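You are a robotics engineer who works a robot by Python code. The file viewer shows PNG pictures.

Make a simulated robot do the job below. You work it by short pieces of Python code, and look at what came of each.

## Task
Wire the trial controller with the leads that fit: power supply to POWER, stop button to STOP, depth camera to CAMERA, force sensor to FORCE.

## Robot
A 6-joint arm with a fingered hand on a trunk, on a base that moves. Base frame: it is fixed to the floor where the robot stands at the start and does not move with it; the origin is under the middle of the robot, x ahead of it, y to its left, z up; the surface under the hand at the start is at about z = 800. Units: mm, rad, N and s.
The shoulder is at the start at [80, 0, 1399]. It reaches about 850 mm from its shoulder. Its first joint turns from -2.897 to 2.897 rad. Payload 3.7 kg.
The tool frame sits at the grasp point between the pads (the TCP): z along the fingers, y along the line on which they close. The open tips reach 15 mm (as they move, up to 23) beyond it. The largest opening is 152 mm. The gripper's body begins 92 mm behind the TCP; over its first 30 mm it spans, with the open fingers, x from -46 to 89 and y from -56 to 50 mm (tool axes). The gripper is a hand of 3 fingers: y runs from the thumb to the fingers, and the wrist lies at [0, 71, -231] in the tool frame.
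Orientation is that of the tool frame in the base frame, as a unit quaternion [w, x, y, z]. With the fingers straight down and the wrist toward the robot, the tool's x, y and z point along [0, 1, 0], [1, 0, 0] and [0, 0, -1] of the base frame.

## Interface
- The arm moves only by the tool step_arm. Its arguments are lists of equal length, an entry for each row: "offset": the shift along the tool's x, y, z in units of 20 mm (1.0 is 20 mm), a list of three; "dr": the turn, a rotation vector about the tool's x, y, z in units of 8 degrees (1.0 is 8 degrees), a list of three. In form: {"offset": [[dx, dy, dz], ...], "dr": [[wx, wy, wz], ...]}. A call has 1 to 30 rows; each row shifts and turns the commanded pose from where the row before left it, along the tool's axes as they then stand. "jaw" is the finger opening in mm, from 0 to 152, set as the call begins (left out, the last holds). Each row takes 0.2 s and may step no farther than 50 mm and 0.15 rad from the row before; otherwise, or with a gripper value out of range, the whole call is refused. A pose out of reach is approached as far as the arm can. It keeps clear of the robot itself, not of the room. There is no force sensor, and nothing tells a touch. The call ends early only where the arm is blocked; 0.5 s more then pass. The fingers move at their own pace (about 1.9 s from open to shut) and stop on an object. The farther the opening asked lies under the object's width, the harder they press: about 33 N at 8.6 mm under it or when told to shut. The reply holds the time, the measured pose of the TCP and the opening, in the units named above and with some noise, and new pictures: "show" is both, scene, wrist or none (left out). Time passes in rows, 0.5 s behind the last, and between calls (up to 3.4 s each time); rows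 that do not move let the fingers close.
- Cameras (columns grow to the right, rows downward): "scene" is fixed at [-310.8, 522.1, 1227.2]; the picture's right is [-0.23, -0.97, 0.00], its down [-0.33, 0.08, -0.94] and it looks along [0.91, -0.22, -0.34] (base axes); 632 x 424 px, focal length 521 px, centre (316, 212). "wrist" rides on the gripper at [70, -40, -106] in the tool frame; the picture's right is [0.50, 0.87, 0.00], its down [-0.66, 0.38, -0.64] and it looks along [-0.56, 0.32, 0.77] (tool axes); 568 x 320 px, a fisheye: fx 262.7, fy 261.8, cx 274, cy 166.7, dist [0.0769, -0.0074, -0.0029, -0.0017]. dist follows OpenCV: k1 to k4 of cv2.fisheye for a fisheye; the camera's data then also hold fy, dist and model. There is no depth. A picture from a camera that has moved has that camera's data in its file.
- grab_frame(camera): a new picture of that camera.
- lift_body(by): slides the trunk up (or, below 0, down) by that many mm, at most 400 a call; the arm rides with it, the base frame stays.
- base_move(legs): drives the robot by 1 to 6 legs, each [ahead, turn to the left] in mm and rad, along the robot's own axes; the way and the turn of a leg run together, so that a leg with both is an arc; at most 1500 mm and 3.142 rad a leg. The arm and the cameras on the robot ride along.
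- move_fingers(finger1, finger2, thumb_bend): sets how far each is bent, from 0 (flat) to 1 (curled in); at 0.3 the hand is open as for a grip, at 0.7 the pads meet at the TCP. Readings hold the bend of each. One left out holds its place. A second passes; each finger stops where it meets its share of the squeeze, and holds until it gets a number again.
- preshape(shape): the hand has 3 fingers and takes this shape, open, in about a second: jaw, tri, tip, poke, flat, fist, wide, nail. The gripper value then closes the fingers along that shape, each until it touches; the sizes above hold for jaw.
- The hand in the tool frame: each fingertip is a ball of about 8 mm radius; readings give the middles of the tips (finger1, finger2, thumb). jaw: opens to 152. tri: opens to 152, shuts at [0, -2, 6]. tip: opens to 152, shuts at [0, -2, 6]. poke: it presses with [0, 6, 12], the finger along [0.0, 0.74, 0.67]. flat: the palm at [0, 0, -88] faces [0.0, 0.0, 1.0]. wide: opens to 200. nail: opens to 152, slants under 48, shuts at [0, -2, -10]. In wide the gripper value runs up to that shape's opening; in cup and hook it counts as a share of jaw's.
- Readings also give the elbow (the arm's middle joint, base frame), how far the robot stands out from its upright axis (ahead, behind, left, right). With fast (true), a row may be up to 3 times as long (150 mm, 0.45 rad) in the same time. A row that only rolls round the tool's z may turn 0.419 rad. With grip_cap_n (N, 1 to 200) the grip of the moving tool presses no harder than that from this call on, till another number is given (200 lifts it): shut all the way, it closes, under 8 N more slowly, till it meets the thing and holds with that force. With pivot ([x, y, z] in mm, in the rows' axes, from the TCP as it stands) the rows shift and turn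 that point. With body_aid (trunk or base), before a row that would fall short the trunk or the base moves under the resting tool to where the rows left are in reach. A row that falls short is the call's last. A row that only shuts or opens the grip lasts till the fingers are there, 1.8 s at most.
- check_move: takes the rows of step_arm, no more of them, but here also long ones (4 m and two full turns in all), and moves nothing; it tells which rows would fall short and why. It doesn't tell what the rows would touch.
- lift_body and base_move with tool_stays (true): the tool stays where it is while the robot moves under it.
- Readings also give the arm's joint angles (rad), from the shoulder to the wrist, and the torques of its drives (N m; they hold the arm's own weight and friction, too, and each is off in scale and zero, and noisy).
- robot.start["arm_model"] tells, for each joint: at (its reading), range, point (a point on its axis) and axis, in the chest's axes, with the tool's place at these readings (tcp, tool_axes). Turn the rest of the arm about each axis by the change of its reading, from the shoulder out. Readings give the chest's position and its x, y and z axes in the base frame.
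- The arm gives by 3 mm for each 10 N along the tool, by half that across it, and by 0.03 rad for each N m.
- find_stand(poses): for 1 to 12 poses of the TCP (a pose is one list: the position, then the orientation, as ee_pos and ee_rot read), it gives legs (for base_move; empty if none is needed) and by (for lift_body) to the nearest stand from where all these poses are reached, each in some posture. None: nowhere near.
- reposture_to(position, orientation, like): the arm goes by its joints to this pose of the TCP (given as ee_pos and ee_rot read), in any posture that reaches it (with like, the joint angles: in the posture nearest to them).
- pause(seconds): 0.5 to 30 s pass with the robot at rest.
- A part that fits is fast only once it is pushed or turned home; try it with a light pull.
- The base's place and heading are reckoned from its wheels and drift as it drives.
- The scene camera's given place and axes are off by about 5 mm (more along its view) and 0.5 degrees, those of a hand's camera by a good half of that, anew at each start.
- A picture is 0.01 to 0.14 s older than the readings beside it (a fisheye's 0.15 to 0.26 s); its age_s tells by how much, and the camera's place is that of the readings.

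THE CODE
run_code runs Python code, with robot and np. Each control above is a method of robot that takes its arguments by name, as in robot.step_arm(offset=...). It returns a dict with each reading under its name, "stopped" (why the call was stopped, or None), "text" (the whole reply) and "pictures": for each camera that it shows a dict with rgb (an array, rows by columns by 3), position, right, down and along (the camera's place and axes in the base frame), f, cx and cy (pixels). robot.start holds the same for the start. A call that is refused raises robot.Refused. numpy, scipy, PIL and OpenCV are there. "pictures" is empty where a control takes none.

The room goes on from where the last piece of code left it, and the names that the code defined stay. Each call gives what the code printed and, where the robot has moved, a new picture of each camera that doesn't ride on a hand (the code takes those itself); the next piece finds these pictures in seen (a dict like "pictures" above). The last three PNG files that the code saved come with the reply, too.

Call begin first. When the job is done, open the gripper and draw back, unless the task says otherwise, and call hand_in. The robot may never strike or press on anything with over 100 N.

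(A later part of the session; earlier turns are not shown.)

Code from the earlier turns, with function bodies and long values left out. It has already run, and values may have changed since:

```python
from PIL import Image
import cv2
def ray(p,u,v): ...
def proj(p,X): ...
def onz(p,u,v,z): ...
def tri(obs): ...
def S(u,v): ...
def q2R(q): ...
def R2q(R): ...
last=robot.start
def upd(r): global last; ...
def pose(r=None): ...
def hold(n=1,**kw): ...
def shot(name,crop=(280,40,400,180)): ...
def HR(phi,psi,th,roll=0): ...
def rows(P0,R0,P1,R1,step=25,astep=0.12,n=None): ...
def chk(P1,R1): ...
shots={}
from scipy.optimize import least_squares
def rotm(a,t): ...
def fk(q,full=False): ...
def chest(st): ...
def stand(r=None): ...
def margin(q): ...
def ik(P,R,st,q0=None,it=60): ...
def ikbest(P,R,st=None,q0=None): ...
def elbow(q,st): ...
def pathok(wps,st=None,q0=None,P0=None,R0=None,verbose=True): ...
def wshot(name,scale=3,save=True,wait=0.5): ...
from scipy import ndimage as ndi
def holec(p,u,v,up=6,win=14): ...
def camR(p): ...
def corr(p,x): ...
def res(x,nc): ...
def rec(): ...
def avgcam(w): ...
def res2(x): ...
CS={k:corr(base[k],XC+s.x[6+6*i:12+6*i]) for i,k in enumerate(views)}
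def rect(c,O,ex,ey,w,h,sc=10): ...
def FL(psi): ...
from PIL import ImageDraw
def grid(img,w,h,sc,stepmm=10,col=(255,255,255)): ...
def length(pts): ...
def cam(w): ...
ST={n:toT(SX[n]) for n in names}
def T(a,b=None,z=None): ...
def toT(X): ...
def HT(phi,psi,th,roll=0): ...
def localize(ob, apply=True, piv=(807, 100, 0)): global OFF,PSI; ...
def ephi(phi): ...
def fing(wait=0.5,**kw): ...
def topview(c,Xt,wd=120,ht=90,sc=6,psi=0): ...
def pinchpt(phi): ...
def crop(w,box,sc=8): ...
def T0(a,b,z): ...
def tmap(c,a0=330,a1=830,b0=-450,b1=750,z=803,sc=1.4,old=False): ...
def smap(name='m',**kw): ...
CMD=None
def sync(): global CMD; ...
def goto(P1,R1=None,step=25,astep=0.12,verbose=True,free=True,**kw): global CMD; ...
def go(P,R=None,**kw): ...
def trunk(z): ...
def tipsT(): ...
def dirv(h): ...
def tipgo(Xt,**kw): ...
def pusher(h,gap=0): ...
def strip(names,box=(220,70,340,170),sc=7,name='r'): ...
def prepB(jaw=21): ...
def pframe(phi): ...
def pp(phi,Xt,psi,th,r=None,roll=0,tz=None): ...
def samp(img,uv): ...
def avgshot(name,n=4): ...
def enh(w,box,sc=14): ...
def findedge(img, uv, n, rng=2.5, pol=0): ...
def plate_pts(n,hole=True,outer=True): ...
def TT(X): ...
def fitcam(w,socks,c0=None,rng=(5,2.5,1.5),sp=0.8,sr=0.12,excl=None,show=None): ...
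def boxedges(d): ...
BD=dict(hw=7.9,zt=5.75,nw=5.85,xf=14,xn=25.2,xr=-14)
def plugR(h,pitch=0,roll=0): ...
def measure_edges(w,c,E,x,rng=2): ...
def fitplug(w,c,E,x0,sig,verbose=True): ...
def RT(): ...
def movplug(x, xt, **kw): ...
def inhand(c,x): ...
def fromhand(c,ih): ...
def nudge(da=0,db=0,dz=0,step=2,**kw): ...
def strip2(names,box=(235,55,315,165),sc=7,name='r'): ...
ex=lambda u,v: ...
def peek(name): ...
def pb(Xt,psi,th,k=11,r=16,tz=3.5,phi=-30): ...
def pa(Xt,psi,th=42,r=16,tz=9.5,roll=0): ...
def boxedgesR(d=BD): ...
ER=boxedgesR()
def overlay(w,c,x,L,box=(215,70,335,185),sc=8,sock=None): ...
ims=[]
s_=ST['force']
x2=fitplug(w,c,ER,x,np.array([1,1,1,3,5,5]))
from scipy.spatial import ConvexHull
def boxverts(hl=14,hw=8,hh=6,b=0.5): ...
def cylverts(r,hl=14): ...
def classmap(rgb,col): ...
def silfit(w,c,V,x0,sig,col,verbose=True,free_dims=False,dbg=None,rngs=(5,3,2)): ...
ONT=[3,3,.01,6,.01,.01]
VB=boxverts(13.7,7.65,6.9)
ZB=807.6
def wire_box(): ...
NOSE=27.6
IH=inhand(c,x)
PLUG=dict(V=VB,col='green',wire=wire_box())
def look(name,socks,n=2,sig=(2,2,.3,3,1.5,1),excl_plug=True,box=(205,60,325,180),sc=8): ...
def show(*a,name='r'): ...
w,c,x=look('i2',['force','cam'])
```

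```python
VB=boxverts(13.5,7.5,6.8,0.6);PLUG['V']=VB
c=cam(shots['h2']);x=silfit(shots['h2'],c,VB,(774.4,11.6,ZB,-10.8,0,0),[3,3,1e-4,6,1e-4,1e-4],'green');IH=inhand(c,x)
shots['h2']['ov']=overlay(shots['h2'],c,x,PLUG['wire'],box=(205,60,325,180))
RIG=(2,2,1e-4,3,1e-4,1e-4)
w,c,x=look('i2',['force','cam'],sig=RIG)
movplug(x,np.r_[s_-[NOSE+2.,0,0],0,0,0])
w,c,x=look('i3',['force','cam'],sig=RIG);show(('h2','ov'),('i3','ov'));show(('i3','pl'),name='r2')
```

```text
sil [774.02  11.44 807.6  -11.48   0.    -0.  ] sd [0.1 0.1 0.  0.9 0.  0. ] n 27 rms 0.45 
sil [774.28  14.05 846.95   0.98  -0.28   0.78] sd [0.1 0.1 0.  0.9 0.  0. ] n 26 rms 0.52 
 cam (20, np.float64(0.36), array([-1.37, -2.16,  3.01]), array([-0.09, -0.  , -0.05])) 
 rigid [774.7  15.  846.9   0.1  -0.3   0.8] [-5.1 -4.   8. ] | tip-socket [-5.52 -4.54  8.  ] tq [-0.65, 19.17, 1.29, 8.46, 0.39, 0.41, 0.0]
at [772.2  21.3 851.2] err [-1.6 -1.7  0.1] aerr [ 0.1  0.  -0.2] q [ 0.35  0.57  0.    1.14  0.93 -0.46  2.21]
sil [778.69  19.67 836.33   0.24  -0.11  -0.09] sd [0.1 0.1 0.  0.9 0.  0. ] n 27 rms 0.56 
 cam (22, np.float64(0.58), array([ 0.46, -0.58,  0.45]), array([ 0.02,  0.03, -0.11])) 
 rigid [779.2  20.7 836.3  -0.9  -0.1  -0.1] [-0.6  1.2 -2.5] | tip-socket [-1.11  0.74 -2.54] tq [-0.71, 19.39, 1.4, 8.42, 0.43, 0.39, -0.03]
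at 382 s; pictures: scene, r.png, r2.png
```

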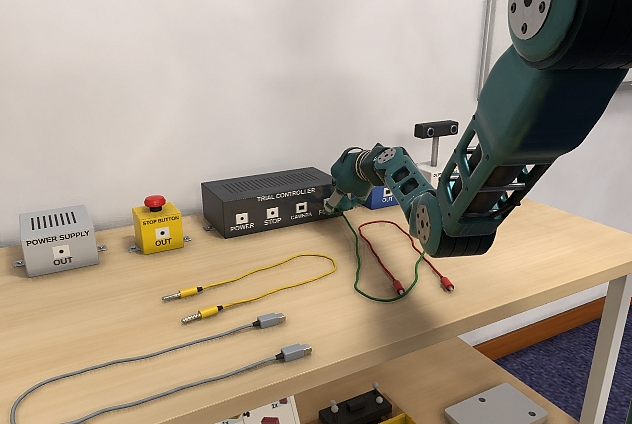

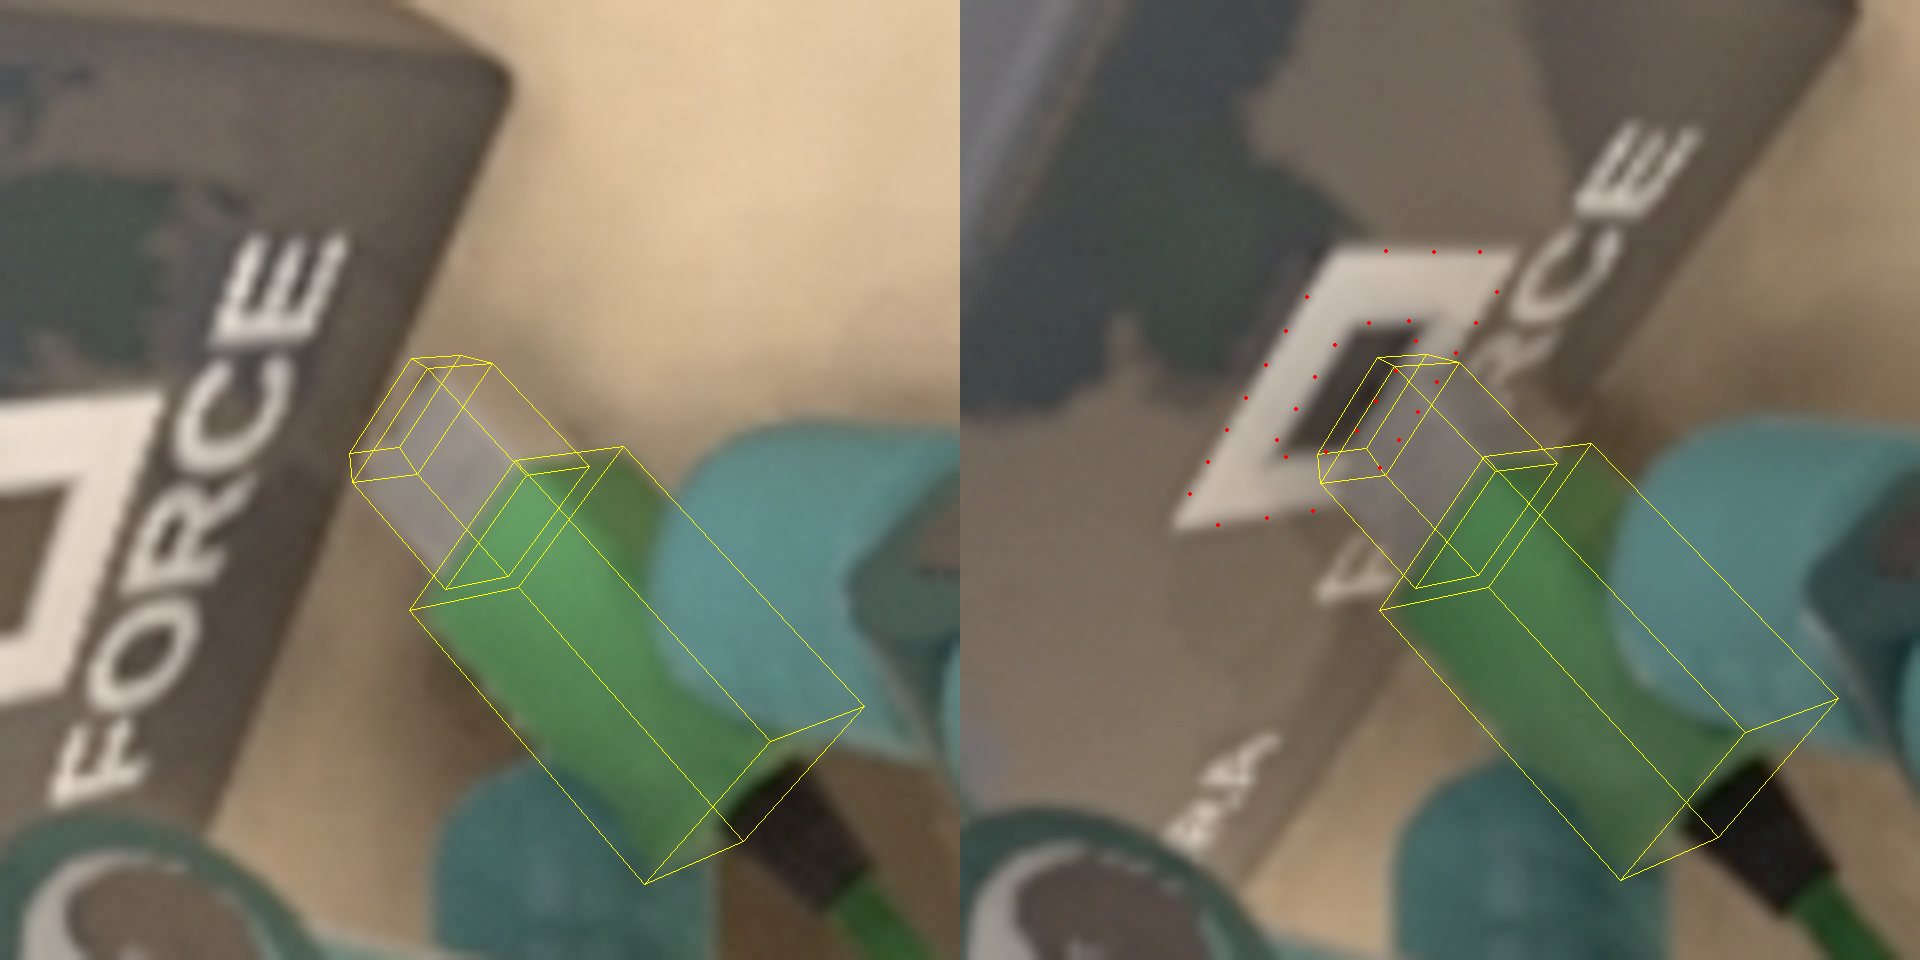

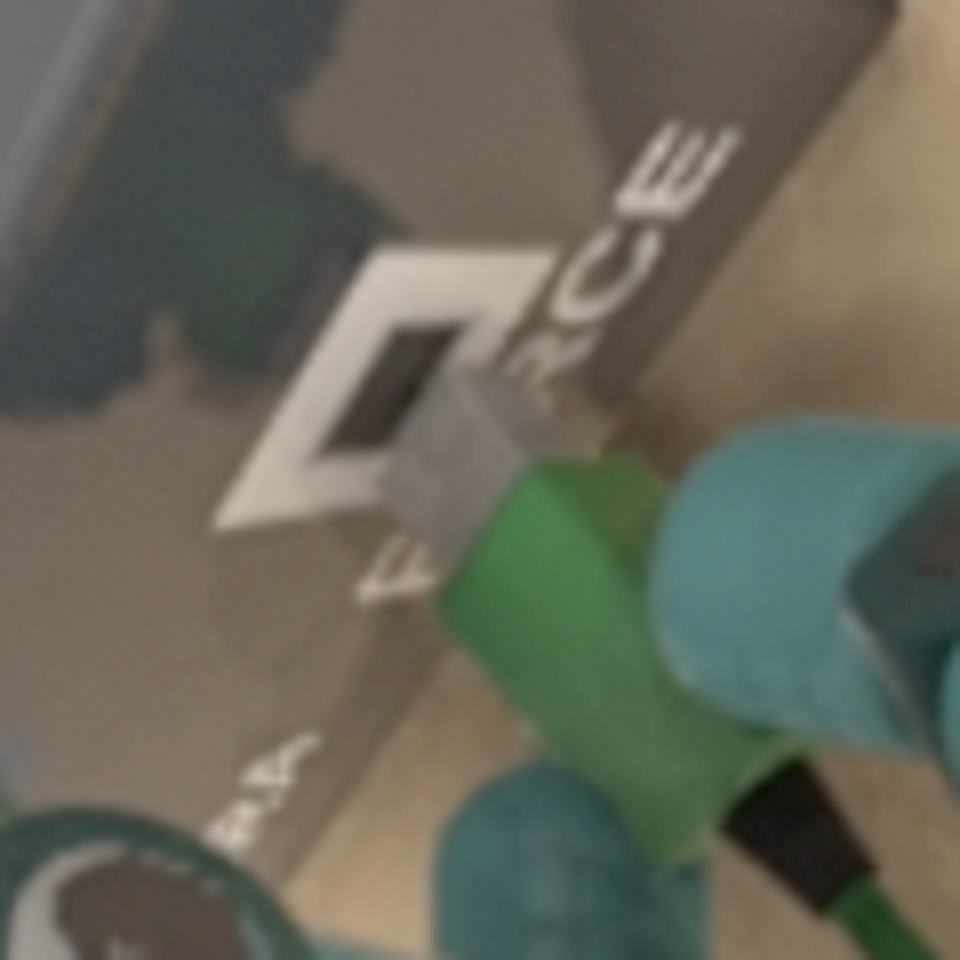

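```python
def rob(r): return np.sign(r)*np.sqrt(2*(np.sqrt(1+r*r)-1))
def fitcam(w,socks,c0=None,rng=(5,2.5,1.5),sp=0.6,sr=0.08,excl=None,show=None):
    c0=c0 or cam(w); img=w['rgb'].astype(np.float32); x=np.zeros(7)
    E=[e for n in socks for e in plate_pts(n)]
    X=TT([e[0] for e in E]);Xt=TT([e[0]+0.1*e[1] for e in E]);Xo=TT([e[0]+0.1*e[2] for e in E]);pol=np.array([e[3] for e in E])
    teal=(img[...,1]>img[...,0]*1.12)&(img[...,1]>60)&(img[...,1]>img[...,2]*0.85); teal=ndi.binary_dilation(teal,iterations=2)
    for rg in rng:
        c=corr(c0,x[:6]);uv=proj(c,X);t=proj(c,Xt)-uv;t/=np.linalg.norm(t,axis=1)[:,None]
        nn=np.stack([-t[:,1],t[:,0]],1);nn*=np.sign(((proj(c,Xo)-uv)*nn).sum(1))[:,None]
        ok=[];tg=[]
        for i in range(len(E)):
            u,v=uv[i]
            if not(4<u<563 and 3<v<316) or teal[int(round(v)),int(round(u))]: continue
            if excl is not None and excl(u,v): continue
            d,s_=findedge(img,uv[i],nn[i],rg,E[i][3])
            if s_>6: ok.append(i);tg.append(uv[i]+d*nn[i])
        if len(ok)<5: c=dict(c0);c['fit']='none';return c
        tg=np.array(tg)
        f=lambda x:np.r_[rob((((proj(corr(c0,x[:6]),X[ok])-tg)*nn[ok]).sum(1)+x[6]*pol[ok])/0.4),x[:2]/(sp*1.5),x[2]/(sp*.5),x[3:6]/sr,x[6]/0.2]
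        s=least_squares(f,x);x=s.x
    c=corr(c0,x[:6]);c['fit']=(len(ok),round(float(np.std(s.fun[:-7])*0.4),2),(toT(c['position'])-toT(c0['position'])).round(2))
    return c
nudge(-0.5,-0.7,2.3); w,c,x=look('i4',['force'],sig=RIG)
nudge(2); w,c,x=look('i5',['force'],sig=RIG)
nudge(2); w,c,x=look('i6',['force'],sig=RIG)
strip2(['i4','i5','i6'],box=(225,80,315,175),sc=7)
```

```text
sil [779.59  20.56 836.73  -0.3   -0.26   0.09] sd [0.1 0.1 0.  0.9 0.  0. ] n 27 rms 0.61 
 cam (21, 0.25, array([ 0.77, -0.58, -0.  ])) 
 rigid [780.2  21.6 836.7  -1.   -0.3   0.1] [ 0.4  2.1 -2.2] | tip-socket [-0.21  1.36 -2.21] tq [-0.9, 19.13, 1.64, 8.25, 0.39, 0.46, 0.03]
sil [778.84  19.91 838.12   0.18  -0.15   0.04] sd [0.1 0.1 0.  0.9 0.  0. ] n 27 rms 0.64 
 cam (17, 0.12, array([ 0.15, -0.23, -0.04])) 
 rigid [779.9  21.  838.1  -1.1  -0.2   0. ] [ 0.1  1.5 -0.8] | tip-socket [-0.96  0.94 -0.77] tq [-1.45, 20.6, 1.71, 8.78, 0.47, 0.58, -0.02]
sil [779.23  20.24 837.03  -0.37  -0.29   0.03] sd [0.1 0.1 0.  0.9 0.  0. ] n 27 rms 0.52 
 cam (16, 0.14, array([ 0.63, -1.27, -0.59])) 
 rigid [780.4  21.  837.   -1.   -0.3   0. ] [ 0.6  1.4 -1.9] | tip-socket [-0.57  1.01 -1.92] tq [-1.97, 22.04, 1.68, 9.13, 0.59, 0.59, 0.01]
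at 385 s; pictures: scene, r.png
```

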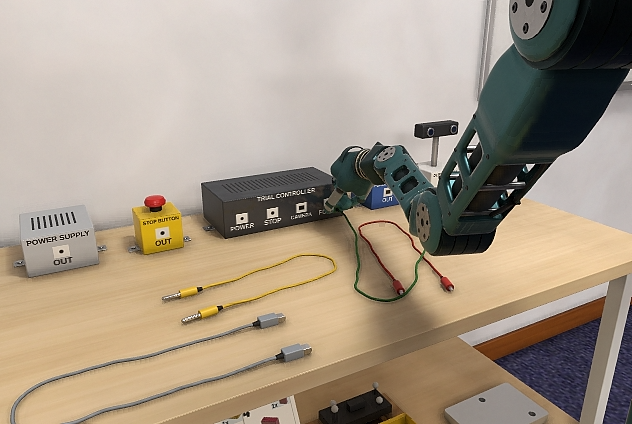

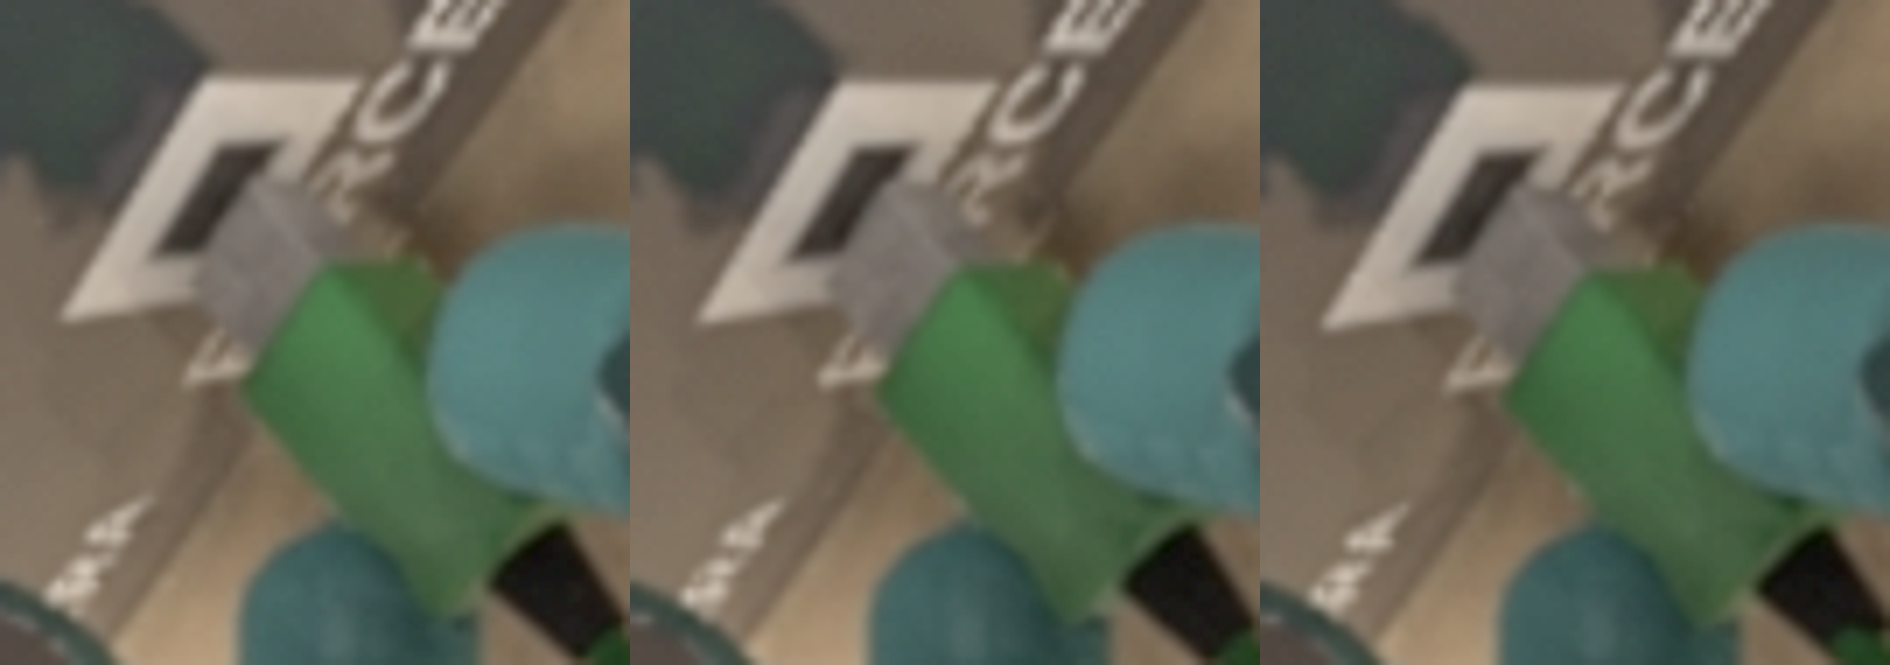

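```python
nudge(-7,0,0); w,c,x=look('i4',['force'],sig=RIG)
tip=x[:3]+plugR(*x[3:])@np.array([NOSE,0,0]);e=tip-s_
nudge(-2-e[0],-e[1],-e[2]); w,c,x=look('i5',['force'],sig=RIG)
show(('i5','pl'),('i5','ov'))
```

```text
sil [775.76  19.9  837.44   0.03  -0.03   0.1 ] sd [0.1 0.1 0.  0.9 0.  0. ] n 26 rms 0.41 
 cam (23, 0.26, array([ 0.26, -0.07,  0.14])) 
 rigid [776.2  20.9 837.4  -1.   -0.    0.1] [-3.6  1.4 -1.4] | tip-socket [-4.04  0.86 -1.39] tq [-0.68, 19.62, 1.27, 8.06, 0.37, 0.4, 0.0]
sil [778.14  19.19 838.28  -0.59  -0.06   0.  ] sd [0.1 0.1 0.  0.9 0.  0. ] n 26 rms 0.36 
 cam (20, 0.24, array([ 0.37, -0.68, -0.23])) 
 rigid [778.6  20.1 838.3  -1.   -0.1   0. ] [-1.2  0.5 -0.6] | tip-socket [-1.66 -0.15 -0.56] tq [-0.72, 18.63, 1.66, 8.1, 0.38, 0.43, -0.01]
at 388 s; pictures: scene, r.png
```

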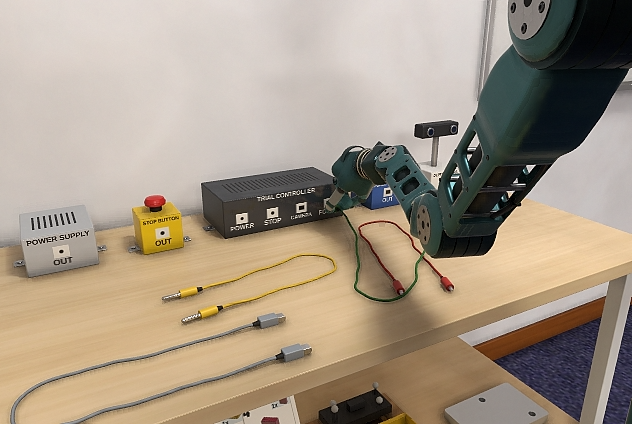

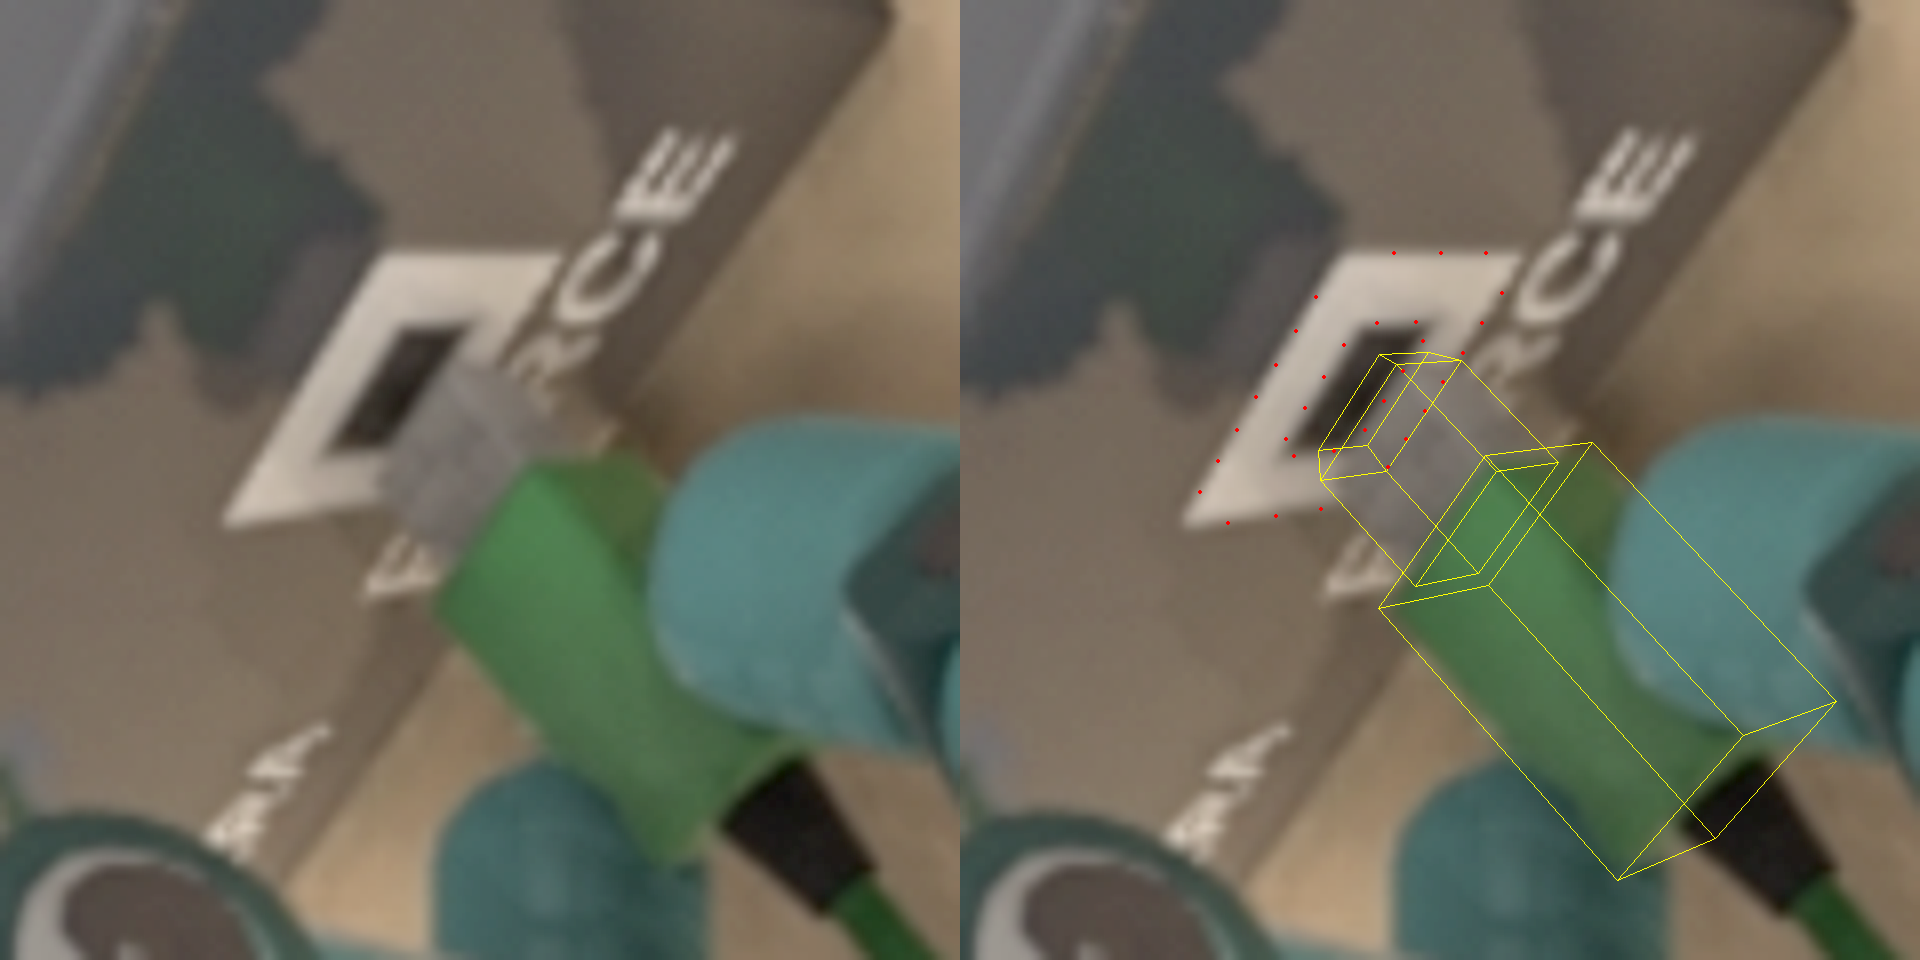

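```python
nudge(-0.5,-0.5,1.8); w,c,x=look('i4',['force'],sig=RIG)
nudge(2.5); w,c,x=look('i5',['force'],sig=RIG)
nudge(2.5); w,c,x=look('i6',['force'],sig=RIG)
strip2(['i4','i5','i6'],box=(225,80,315,175),sc=7)
```

```text
sil [777.83  18.91 840.96   0.01   0.03  -0.01] sd [0.1 0.1 0.  0.9 0.  0. ] n 27 rms 0.59 
 cam (18, 0.15, array([ 0.35, -0.97, -0.48])) 
 rigid [778.3  19.9 841.   -1.    0.   -0. ] [-1.5  0.4  2.2] | tip-socket [-1.97 -0.14  2.16] tq [-0.7, 19.47, 1.73, 8.04, 0.36, 0.45, -0.02]
sil [779.59  19.06 840.28  -0.08  -0.05   0.04] sd [0.1 0.1 0.  0.9 0.  0. ] n 27 rms 0.57 
 cam (17, 0.16, array([ 0.11, -0.61, -0.31])) 
 rigid [780.1  20.2 840.3  -1.   -0.    0. ] [0.3 0.6 1.4] | tip-socket [-0.21 -0.03  1.44] tq [-0.72, 19.44, 1.52, 8.37, 0.41, 0.35, 0.03]
sil [782.03  18.79 840.68   0.06  -0.01   0.1 ] sd [0.1 0.1 0.  1.  0.  0. ] n 28 rms 0.48 
 cam (13, 0.13, array([ 1.  , -0.68, -0.07])) 
 rigid [782.4  19.8 840.7  -1.   -0.    0.1] [2.6 0.3 1.9] | tip-socket [ 2.23 -0.24  1.86] tq [-1.01, 19.66, 1.88, 8.39, 0.48, 0.4, 0.08]
at 392 s; pictures: scene, r.png
```

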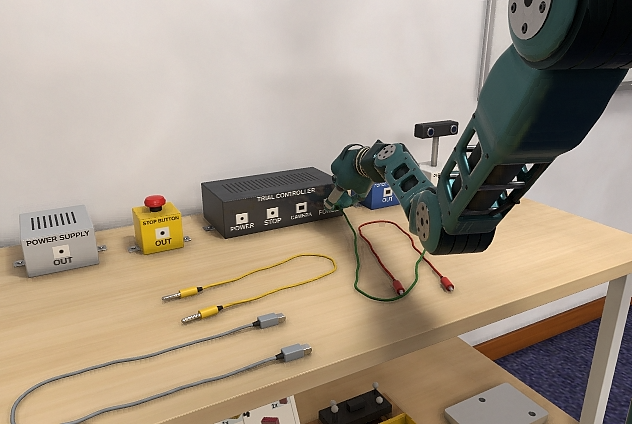

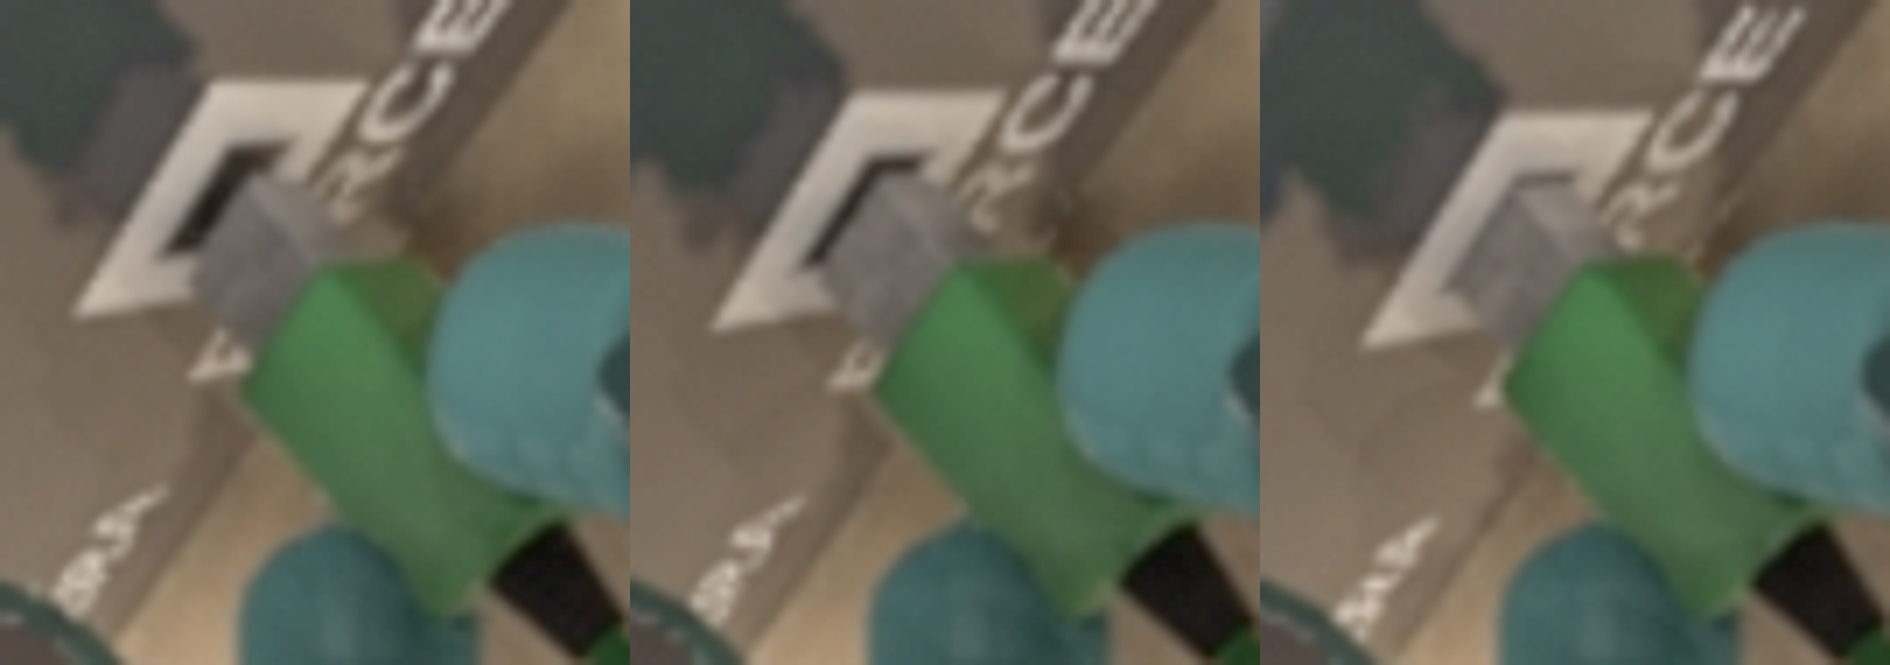

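```python
nudge(3,0,-0.4); w,c,x=look('i4',['force'],sig=RIG)
nudge(3); w,c,x=look('i5',['force'],sig=RIG)
nudge(3); w,c,x=look('i6',['force'],sig=RIG)
strip2(['i4','i5','i6'],box=(225,80,315,175),sc=7)
```

```text
sil [783.53  18.48 841.02  -0.41  -0.12   0.06] sd [0.1 0.1 0.  1.  0.  0. ] n 27 rms 0.54 
 cam (24, 0.24, array([ 0.1 , -0.68, -0.35])) 
 rigid [784.2  19.4 841.   -1.   -0.1   0.1] [ 4.4 -0.1  2.1] | tip-socket [ 3.73 -0.78  2.14] tq [-1.66, 21.02, 1.27, 8.38, 0.56, 0.48, 0.02]
sil [786.22  18.27 841.51  -1.45  -0.1    0.02] sd [0.1 0.1 0.  1.  0.  0. ] n 27 rms 0.59 
 cam (22, 0.28, array([ 0.66, -0.37, -0.  ])) 
 rigid [787.2  19.3 841.5  -1.   -0.1   0. ] [ 7.4 -0.2  2.6] | tip-socket [ 6.42 -1.48  2.65] tq [-1.31, 20.25, 1.7, 8.05, 0.63, 0.58, -0.05]
sil [787.19  18.04 841.64  -0.43  -0.1    0.09] sd [0.1 0.1 0.  1.2 0.  0. ] n 27 rms 0.56 
 cam (20, 0.25, array([-0.14, -0.67, -0.46])) 
 rigid [788.4  19.  841.6  -1.1  -0.1   0.1] [ 8.6 -0.5  2.8] | tip-socket [ 7.39 -1.23  2.77] tq [-1.97, 22.19, 1.37, 8.84, 0.58, 0.77, -0.05]
at 396 s; pictures: scene, r.png
```

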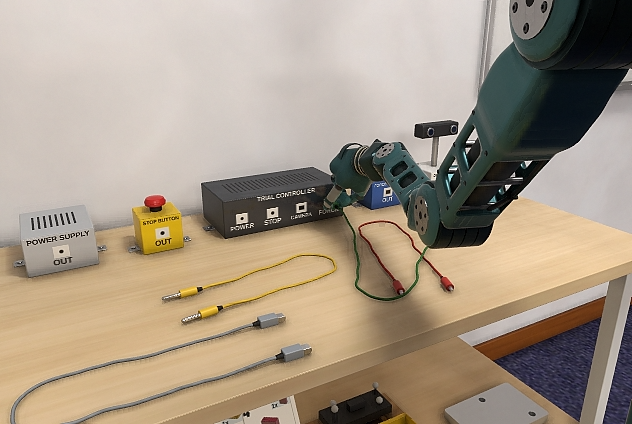

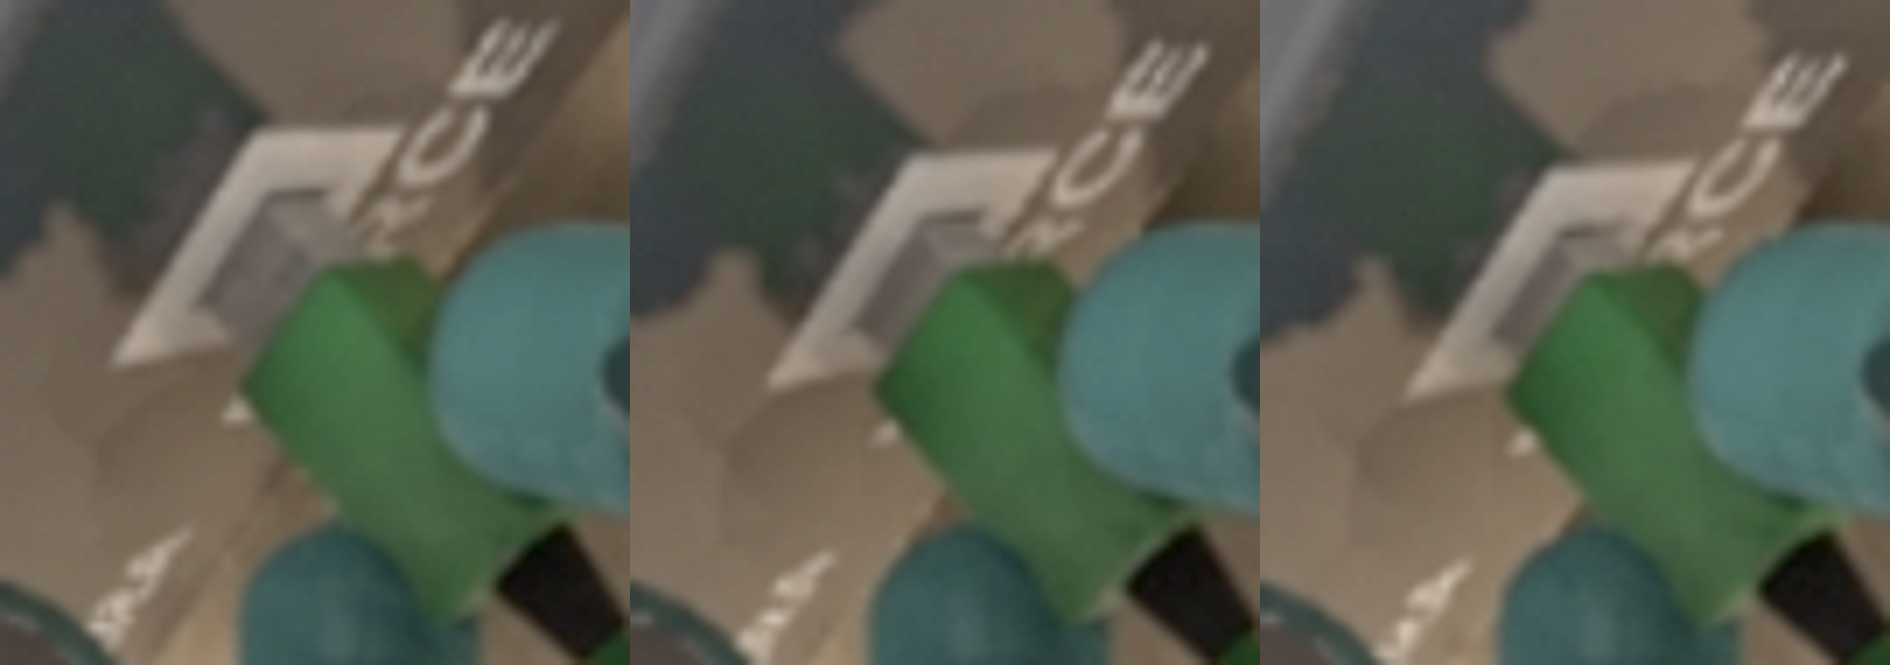

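```python
nudge(3); w,c,x=look('i4',['force'],sig=RIG)
nudge(3); w,c,x=look('i5',['force'],sig=RIG)
nudge(2.5); w,c,x=look('i6',['force'],sig=RIG)
strip2(['i4','i5','i6'],box=(225,80,315,175),sc=7);print(toT(CMD[0]),toT(pose()[0]),last['fingertips'])
```

```text
sil [788.11  18.01 841.24  -1.    -0.39   0.01] sd [0.1 0.1 0.  0.9 0.  0. ] n 25 rms 0.54 
 cam (18, 0.19, array([ 0.12, -0.06,  0.06])) 
 rigid [789.8  18.9 841.2  -1.   -0.4   0. ] [10.  -0.7  2.2] | tip-socket [ 8.3  -1.53  2.24] tq [-2.42, 23.4, 1.64, 9.11, 0.74, 0.88, -0.04]
sil [792.11  18.62 840.04  -0.18  -0.29   0.16] sd [0.1 0.3 0.  1.4 0.  0. ] n 16 rms 0.66 
 cam (19, 0.31, array([ 0.8 , -1.2 , -0.52])) 
 rigid [796.1  20.  840.   -1.1  -0.3   0.2] [16.3  0.4  1.1] | tip-socket [12.31 -0.52  1.08] tq [-1.64, 22.61, 1.39, 8.57, 0.61, 0.65, -0.01]
sil [791.95  18.87 840.34  -3.21  -0.33  -0.03] sd [0.1 0.3 0.  1.3 0.  0. ] n 18 rms 0.75 
 cam (19, 0.27, array([ 0.1 , -0.74, -0.42])) 
 rigid [797.2  19.7 840.3  -1.   -0.3  -0. ] [17.4  0.1  1.4] | tip-socket [12.11 -1.73  1.37] tq [-1.95, 23.46, 1.62, 9.01, 0.61, 0.79, -0.04]
[794.27  20.87 856.16] [790.18  21.32 857.1 ] [[11.3, 6.9, 7.9], [-11.4, 6.1, 7.7], [0.0, 29.0, -39.8]]
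at 400 s; pictures: scene, r.png
```

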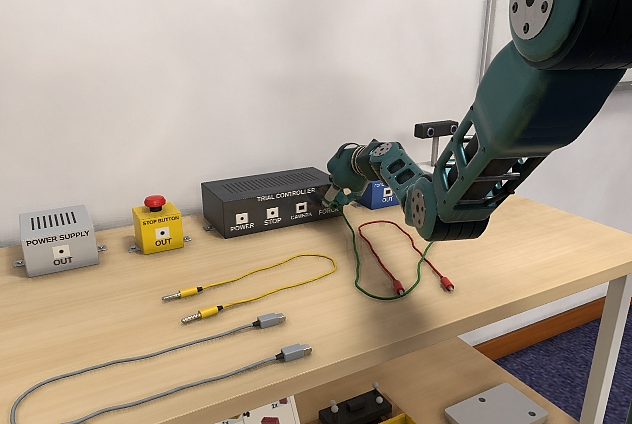

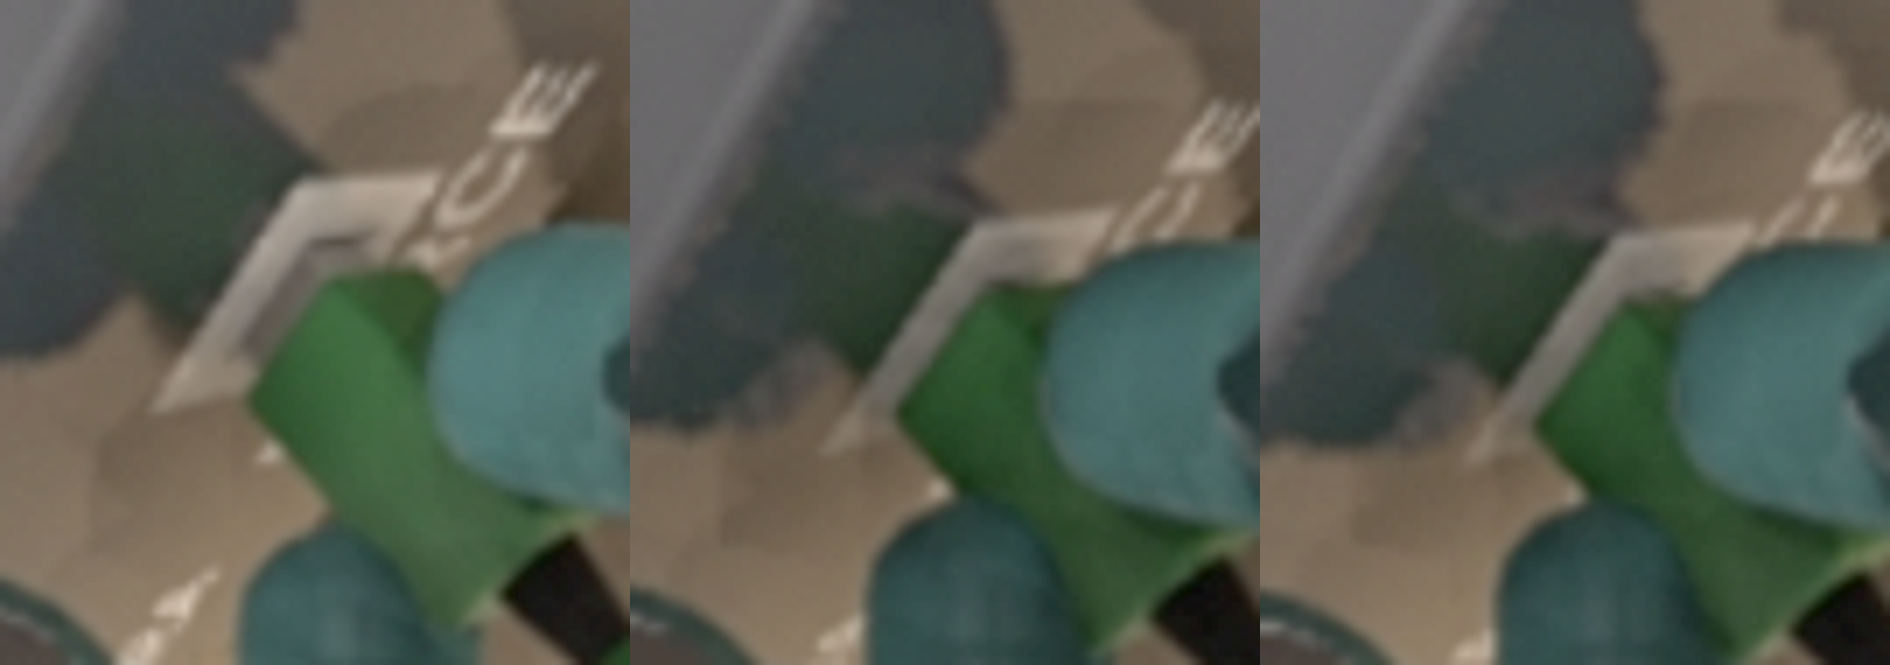

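```python
nudge(-4); fing(finger1=0.57,finger2=0.57); wshot('l1',save=False)
nudge(-14,0,12,step=5)
w=avgshot('l2');c=fitcam(w,['force','cam']);print(c['fit'])
x=silfit(w,c,VB,(793,19,838.85,0,0,0),(3,1,1e-4,2,1e-4,1e-4),'green')
Image.fromarray(np.hstack([enh(w,(195,50,315,170),8),overlay(w,c,np.array([807.4-13.7,19.05,838.85,0,0,0]),PLUG['wire'][:12],box=(195,50,315,170),sock='force')])).save('r.png')
```

```text
bend [0.56, 0.56, 1.0] tips [[30.4, 16.9, 6.2], [-30.3, 16.1, 6.5], [0.0, 29.0, -39.8]] r [34.78 34.31 29.  ]
(20, 0.13, array([ 0.53, -0.15,  0.16]))
sil [792.38  19.92 838.85  -2.76  -0.    -0.  ] sd [0.1 0.1 0.  0.5 0.  0. ] n 50 rms 0.33
at 404 s; pictures: scene, r.png
```

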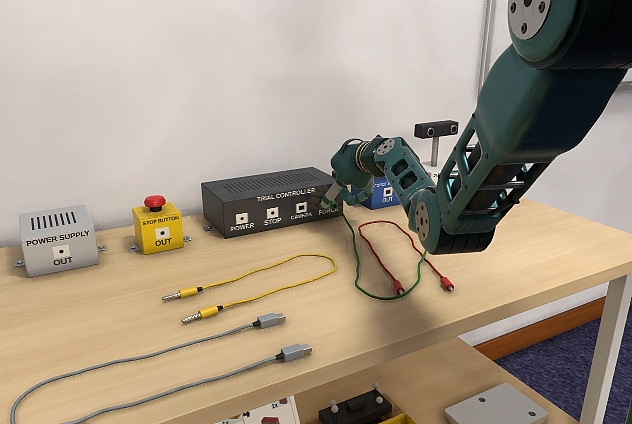

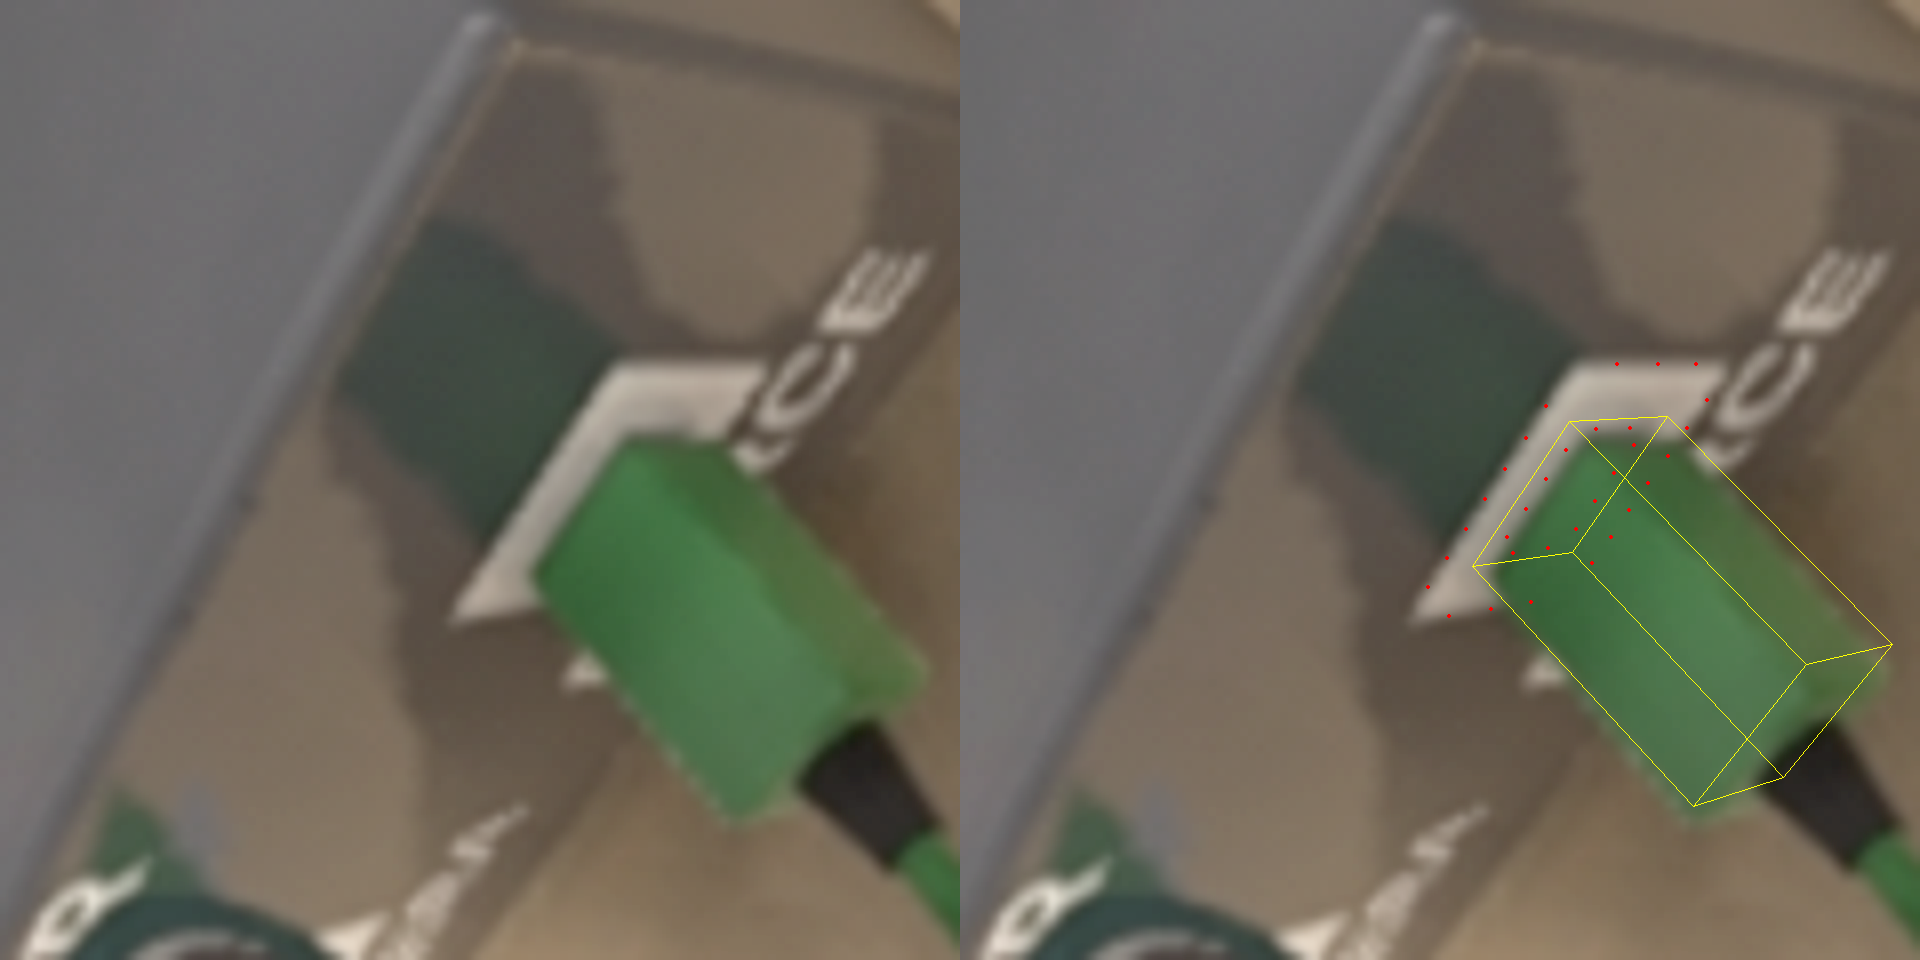

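```python
def status(tag=''):
    print(tag,'tcp',toT(pose()[0]).round(1),'cmd',toT(CMD[0]).round(1),'tips',tipsT()[:2].ravel(),'tq',last['joint torques'])
def seated(name,sock,col='green',V=None,hl=13.7,box=(195,50,315,170)):
    w=avgshot(name);s_=ST[sock];V=VB if V is None else V;x0=np.r_[s_-[hl+1,0,0],0,0,0];c0=cam(w)
    hull=cv2.convexHull(proj(c0,TT(x0[:3]+V*1.15)).astype(np.float32))
    c=fitcam(w,[sock],excl=lambda u,v: cv2.pointPolygonTest(hull,(float(u),float(v)),True)>-1)
    x=silfit(w,c,V,x0,(3,0.3,1e-4,1,1e-4,1e-4),col,verbose=False);print(name,c['fit'],'gap',round(s_[0]-x[0]-hl,2),x.round(1))
    w['pl']=enh(w,box,8);return x
seated('l2','force')
go(*pa((768,19.05,839.5),0,r=11,tz=6),step=5,free=False);status()
fing(finger1=0.69,finger2=0.69);status();wshot('l3',save=False)
for i in range(4):
    nudge(2.5);status(i)
wshot('l4',save=False)
nudge(-7);fing(finger1=0.57,finger2=0.57);nudge(2,0,12,step=5)
seated('l5','force')
strip2(['l3','l4','l5'],box=(215,70,315,185),sc=6)
```

```text
l2 (13, 0.06, array([ 0.53, -0.72, -0.29])) gap 1.38 [792.3  20.  838.8  -2.2  -0.   -0. ]
at [766.9  20.  847.3] err [-1.1  0.9 -0.3] aerr [0.  0.3 0.1] q [ 0.36  0.55  0.    1.17  0.9  -0.45  2.25]
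 tcp [766.9  20.  847.3] cmd [768.1  19.  847.6] tips [757.2 -10.2 831.2 759.2  50.3 831.8] tq [-0.62, 18.97, 1.75, 8.64, 0.32, 0.45, -0.05]
bend [0.68, 0.7, 1.0] tips [[9.2, 5.1, 7.0], [-8.2, 4.5, 5.9], [0.4, 29.2, -41.0]] r [10.52  9.35 29.2 ]
 tcp [767.   19.9 846.8] cmd [768.1  19.  847.6] tips [767.9  10.7 838.2 767.6  28.1 839.4] tq [-0.46, 21.08, 1.53, 8.96, 0.55, 0.66, -0.07]
0 tcp [768.7  19.  847.6] cmd [770.6  19.  847.6] tips [768.5  10.2 839.2 768.4  26.9 841.2] tq [-1.01, 21.67, 1.38, 10.24, 0.53, 0.83, 0.05]
1 tcp [768.3  18.6 848. ] cmd [773.1  19.  847.6] tips [768.2   9.8 839.6 768.1  26.5 841.6] tq [-1.38, 23.68, 1.31, 10.5, 0.61, 1.09, -0.05]
2 tcp [772.5  19.  848.7] cmd [775.6  19.  847.6] tips [772.8   8.9 839.2 772.9  30.5 837.6] tq [-1.9, 22.82, 1.59, 9.6, 0.44, 0.74, 0.03]
3 tcp [774.3  19.2 845.8] cmd [778.1  19.  847.6] tips [773.3   8.2 838.2 774.3  29.  838.6] tq [-1.27, 24.37, 1.38, 9.79, 0.66, 1.18, -0.14]
bend [0.56, 0.56, 1.0] tips [[30.5, 17.2, 6.4], [-30.4, 16.4, 6.5], [0.9, 29.9, -40.7]] r [35.02 34.54 29.91]
l5 (13, 0.09, array([ 0.76, -1.27, -0.56])) gap 0.4 [793.3  18.9 838.8   0.3  -0.   -0. ]
at 417 s; pictures: scene, r.png
```

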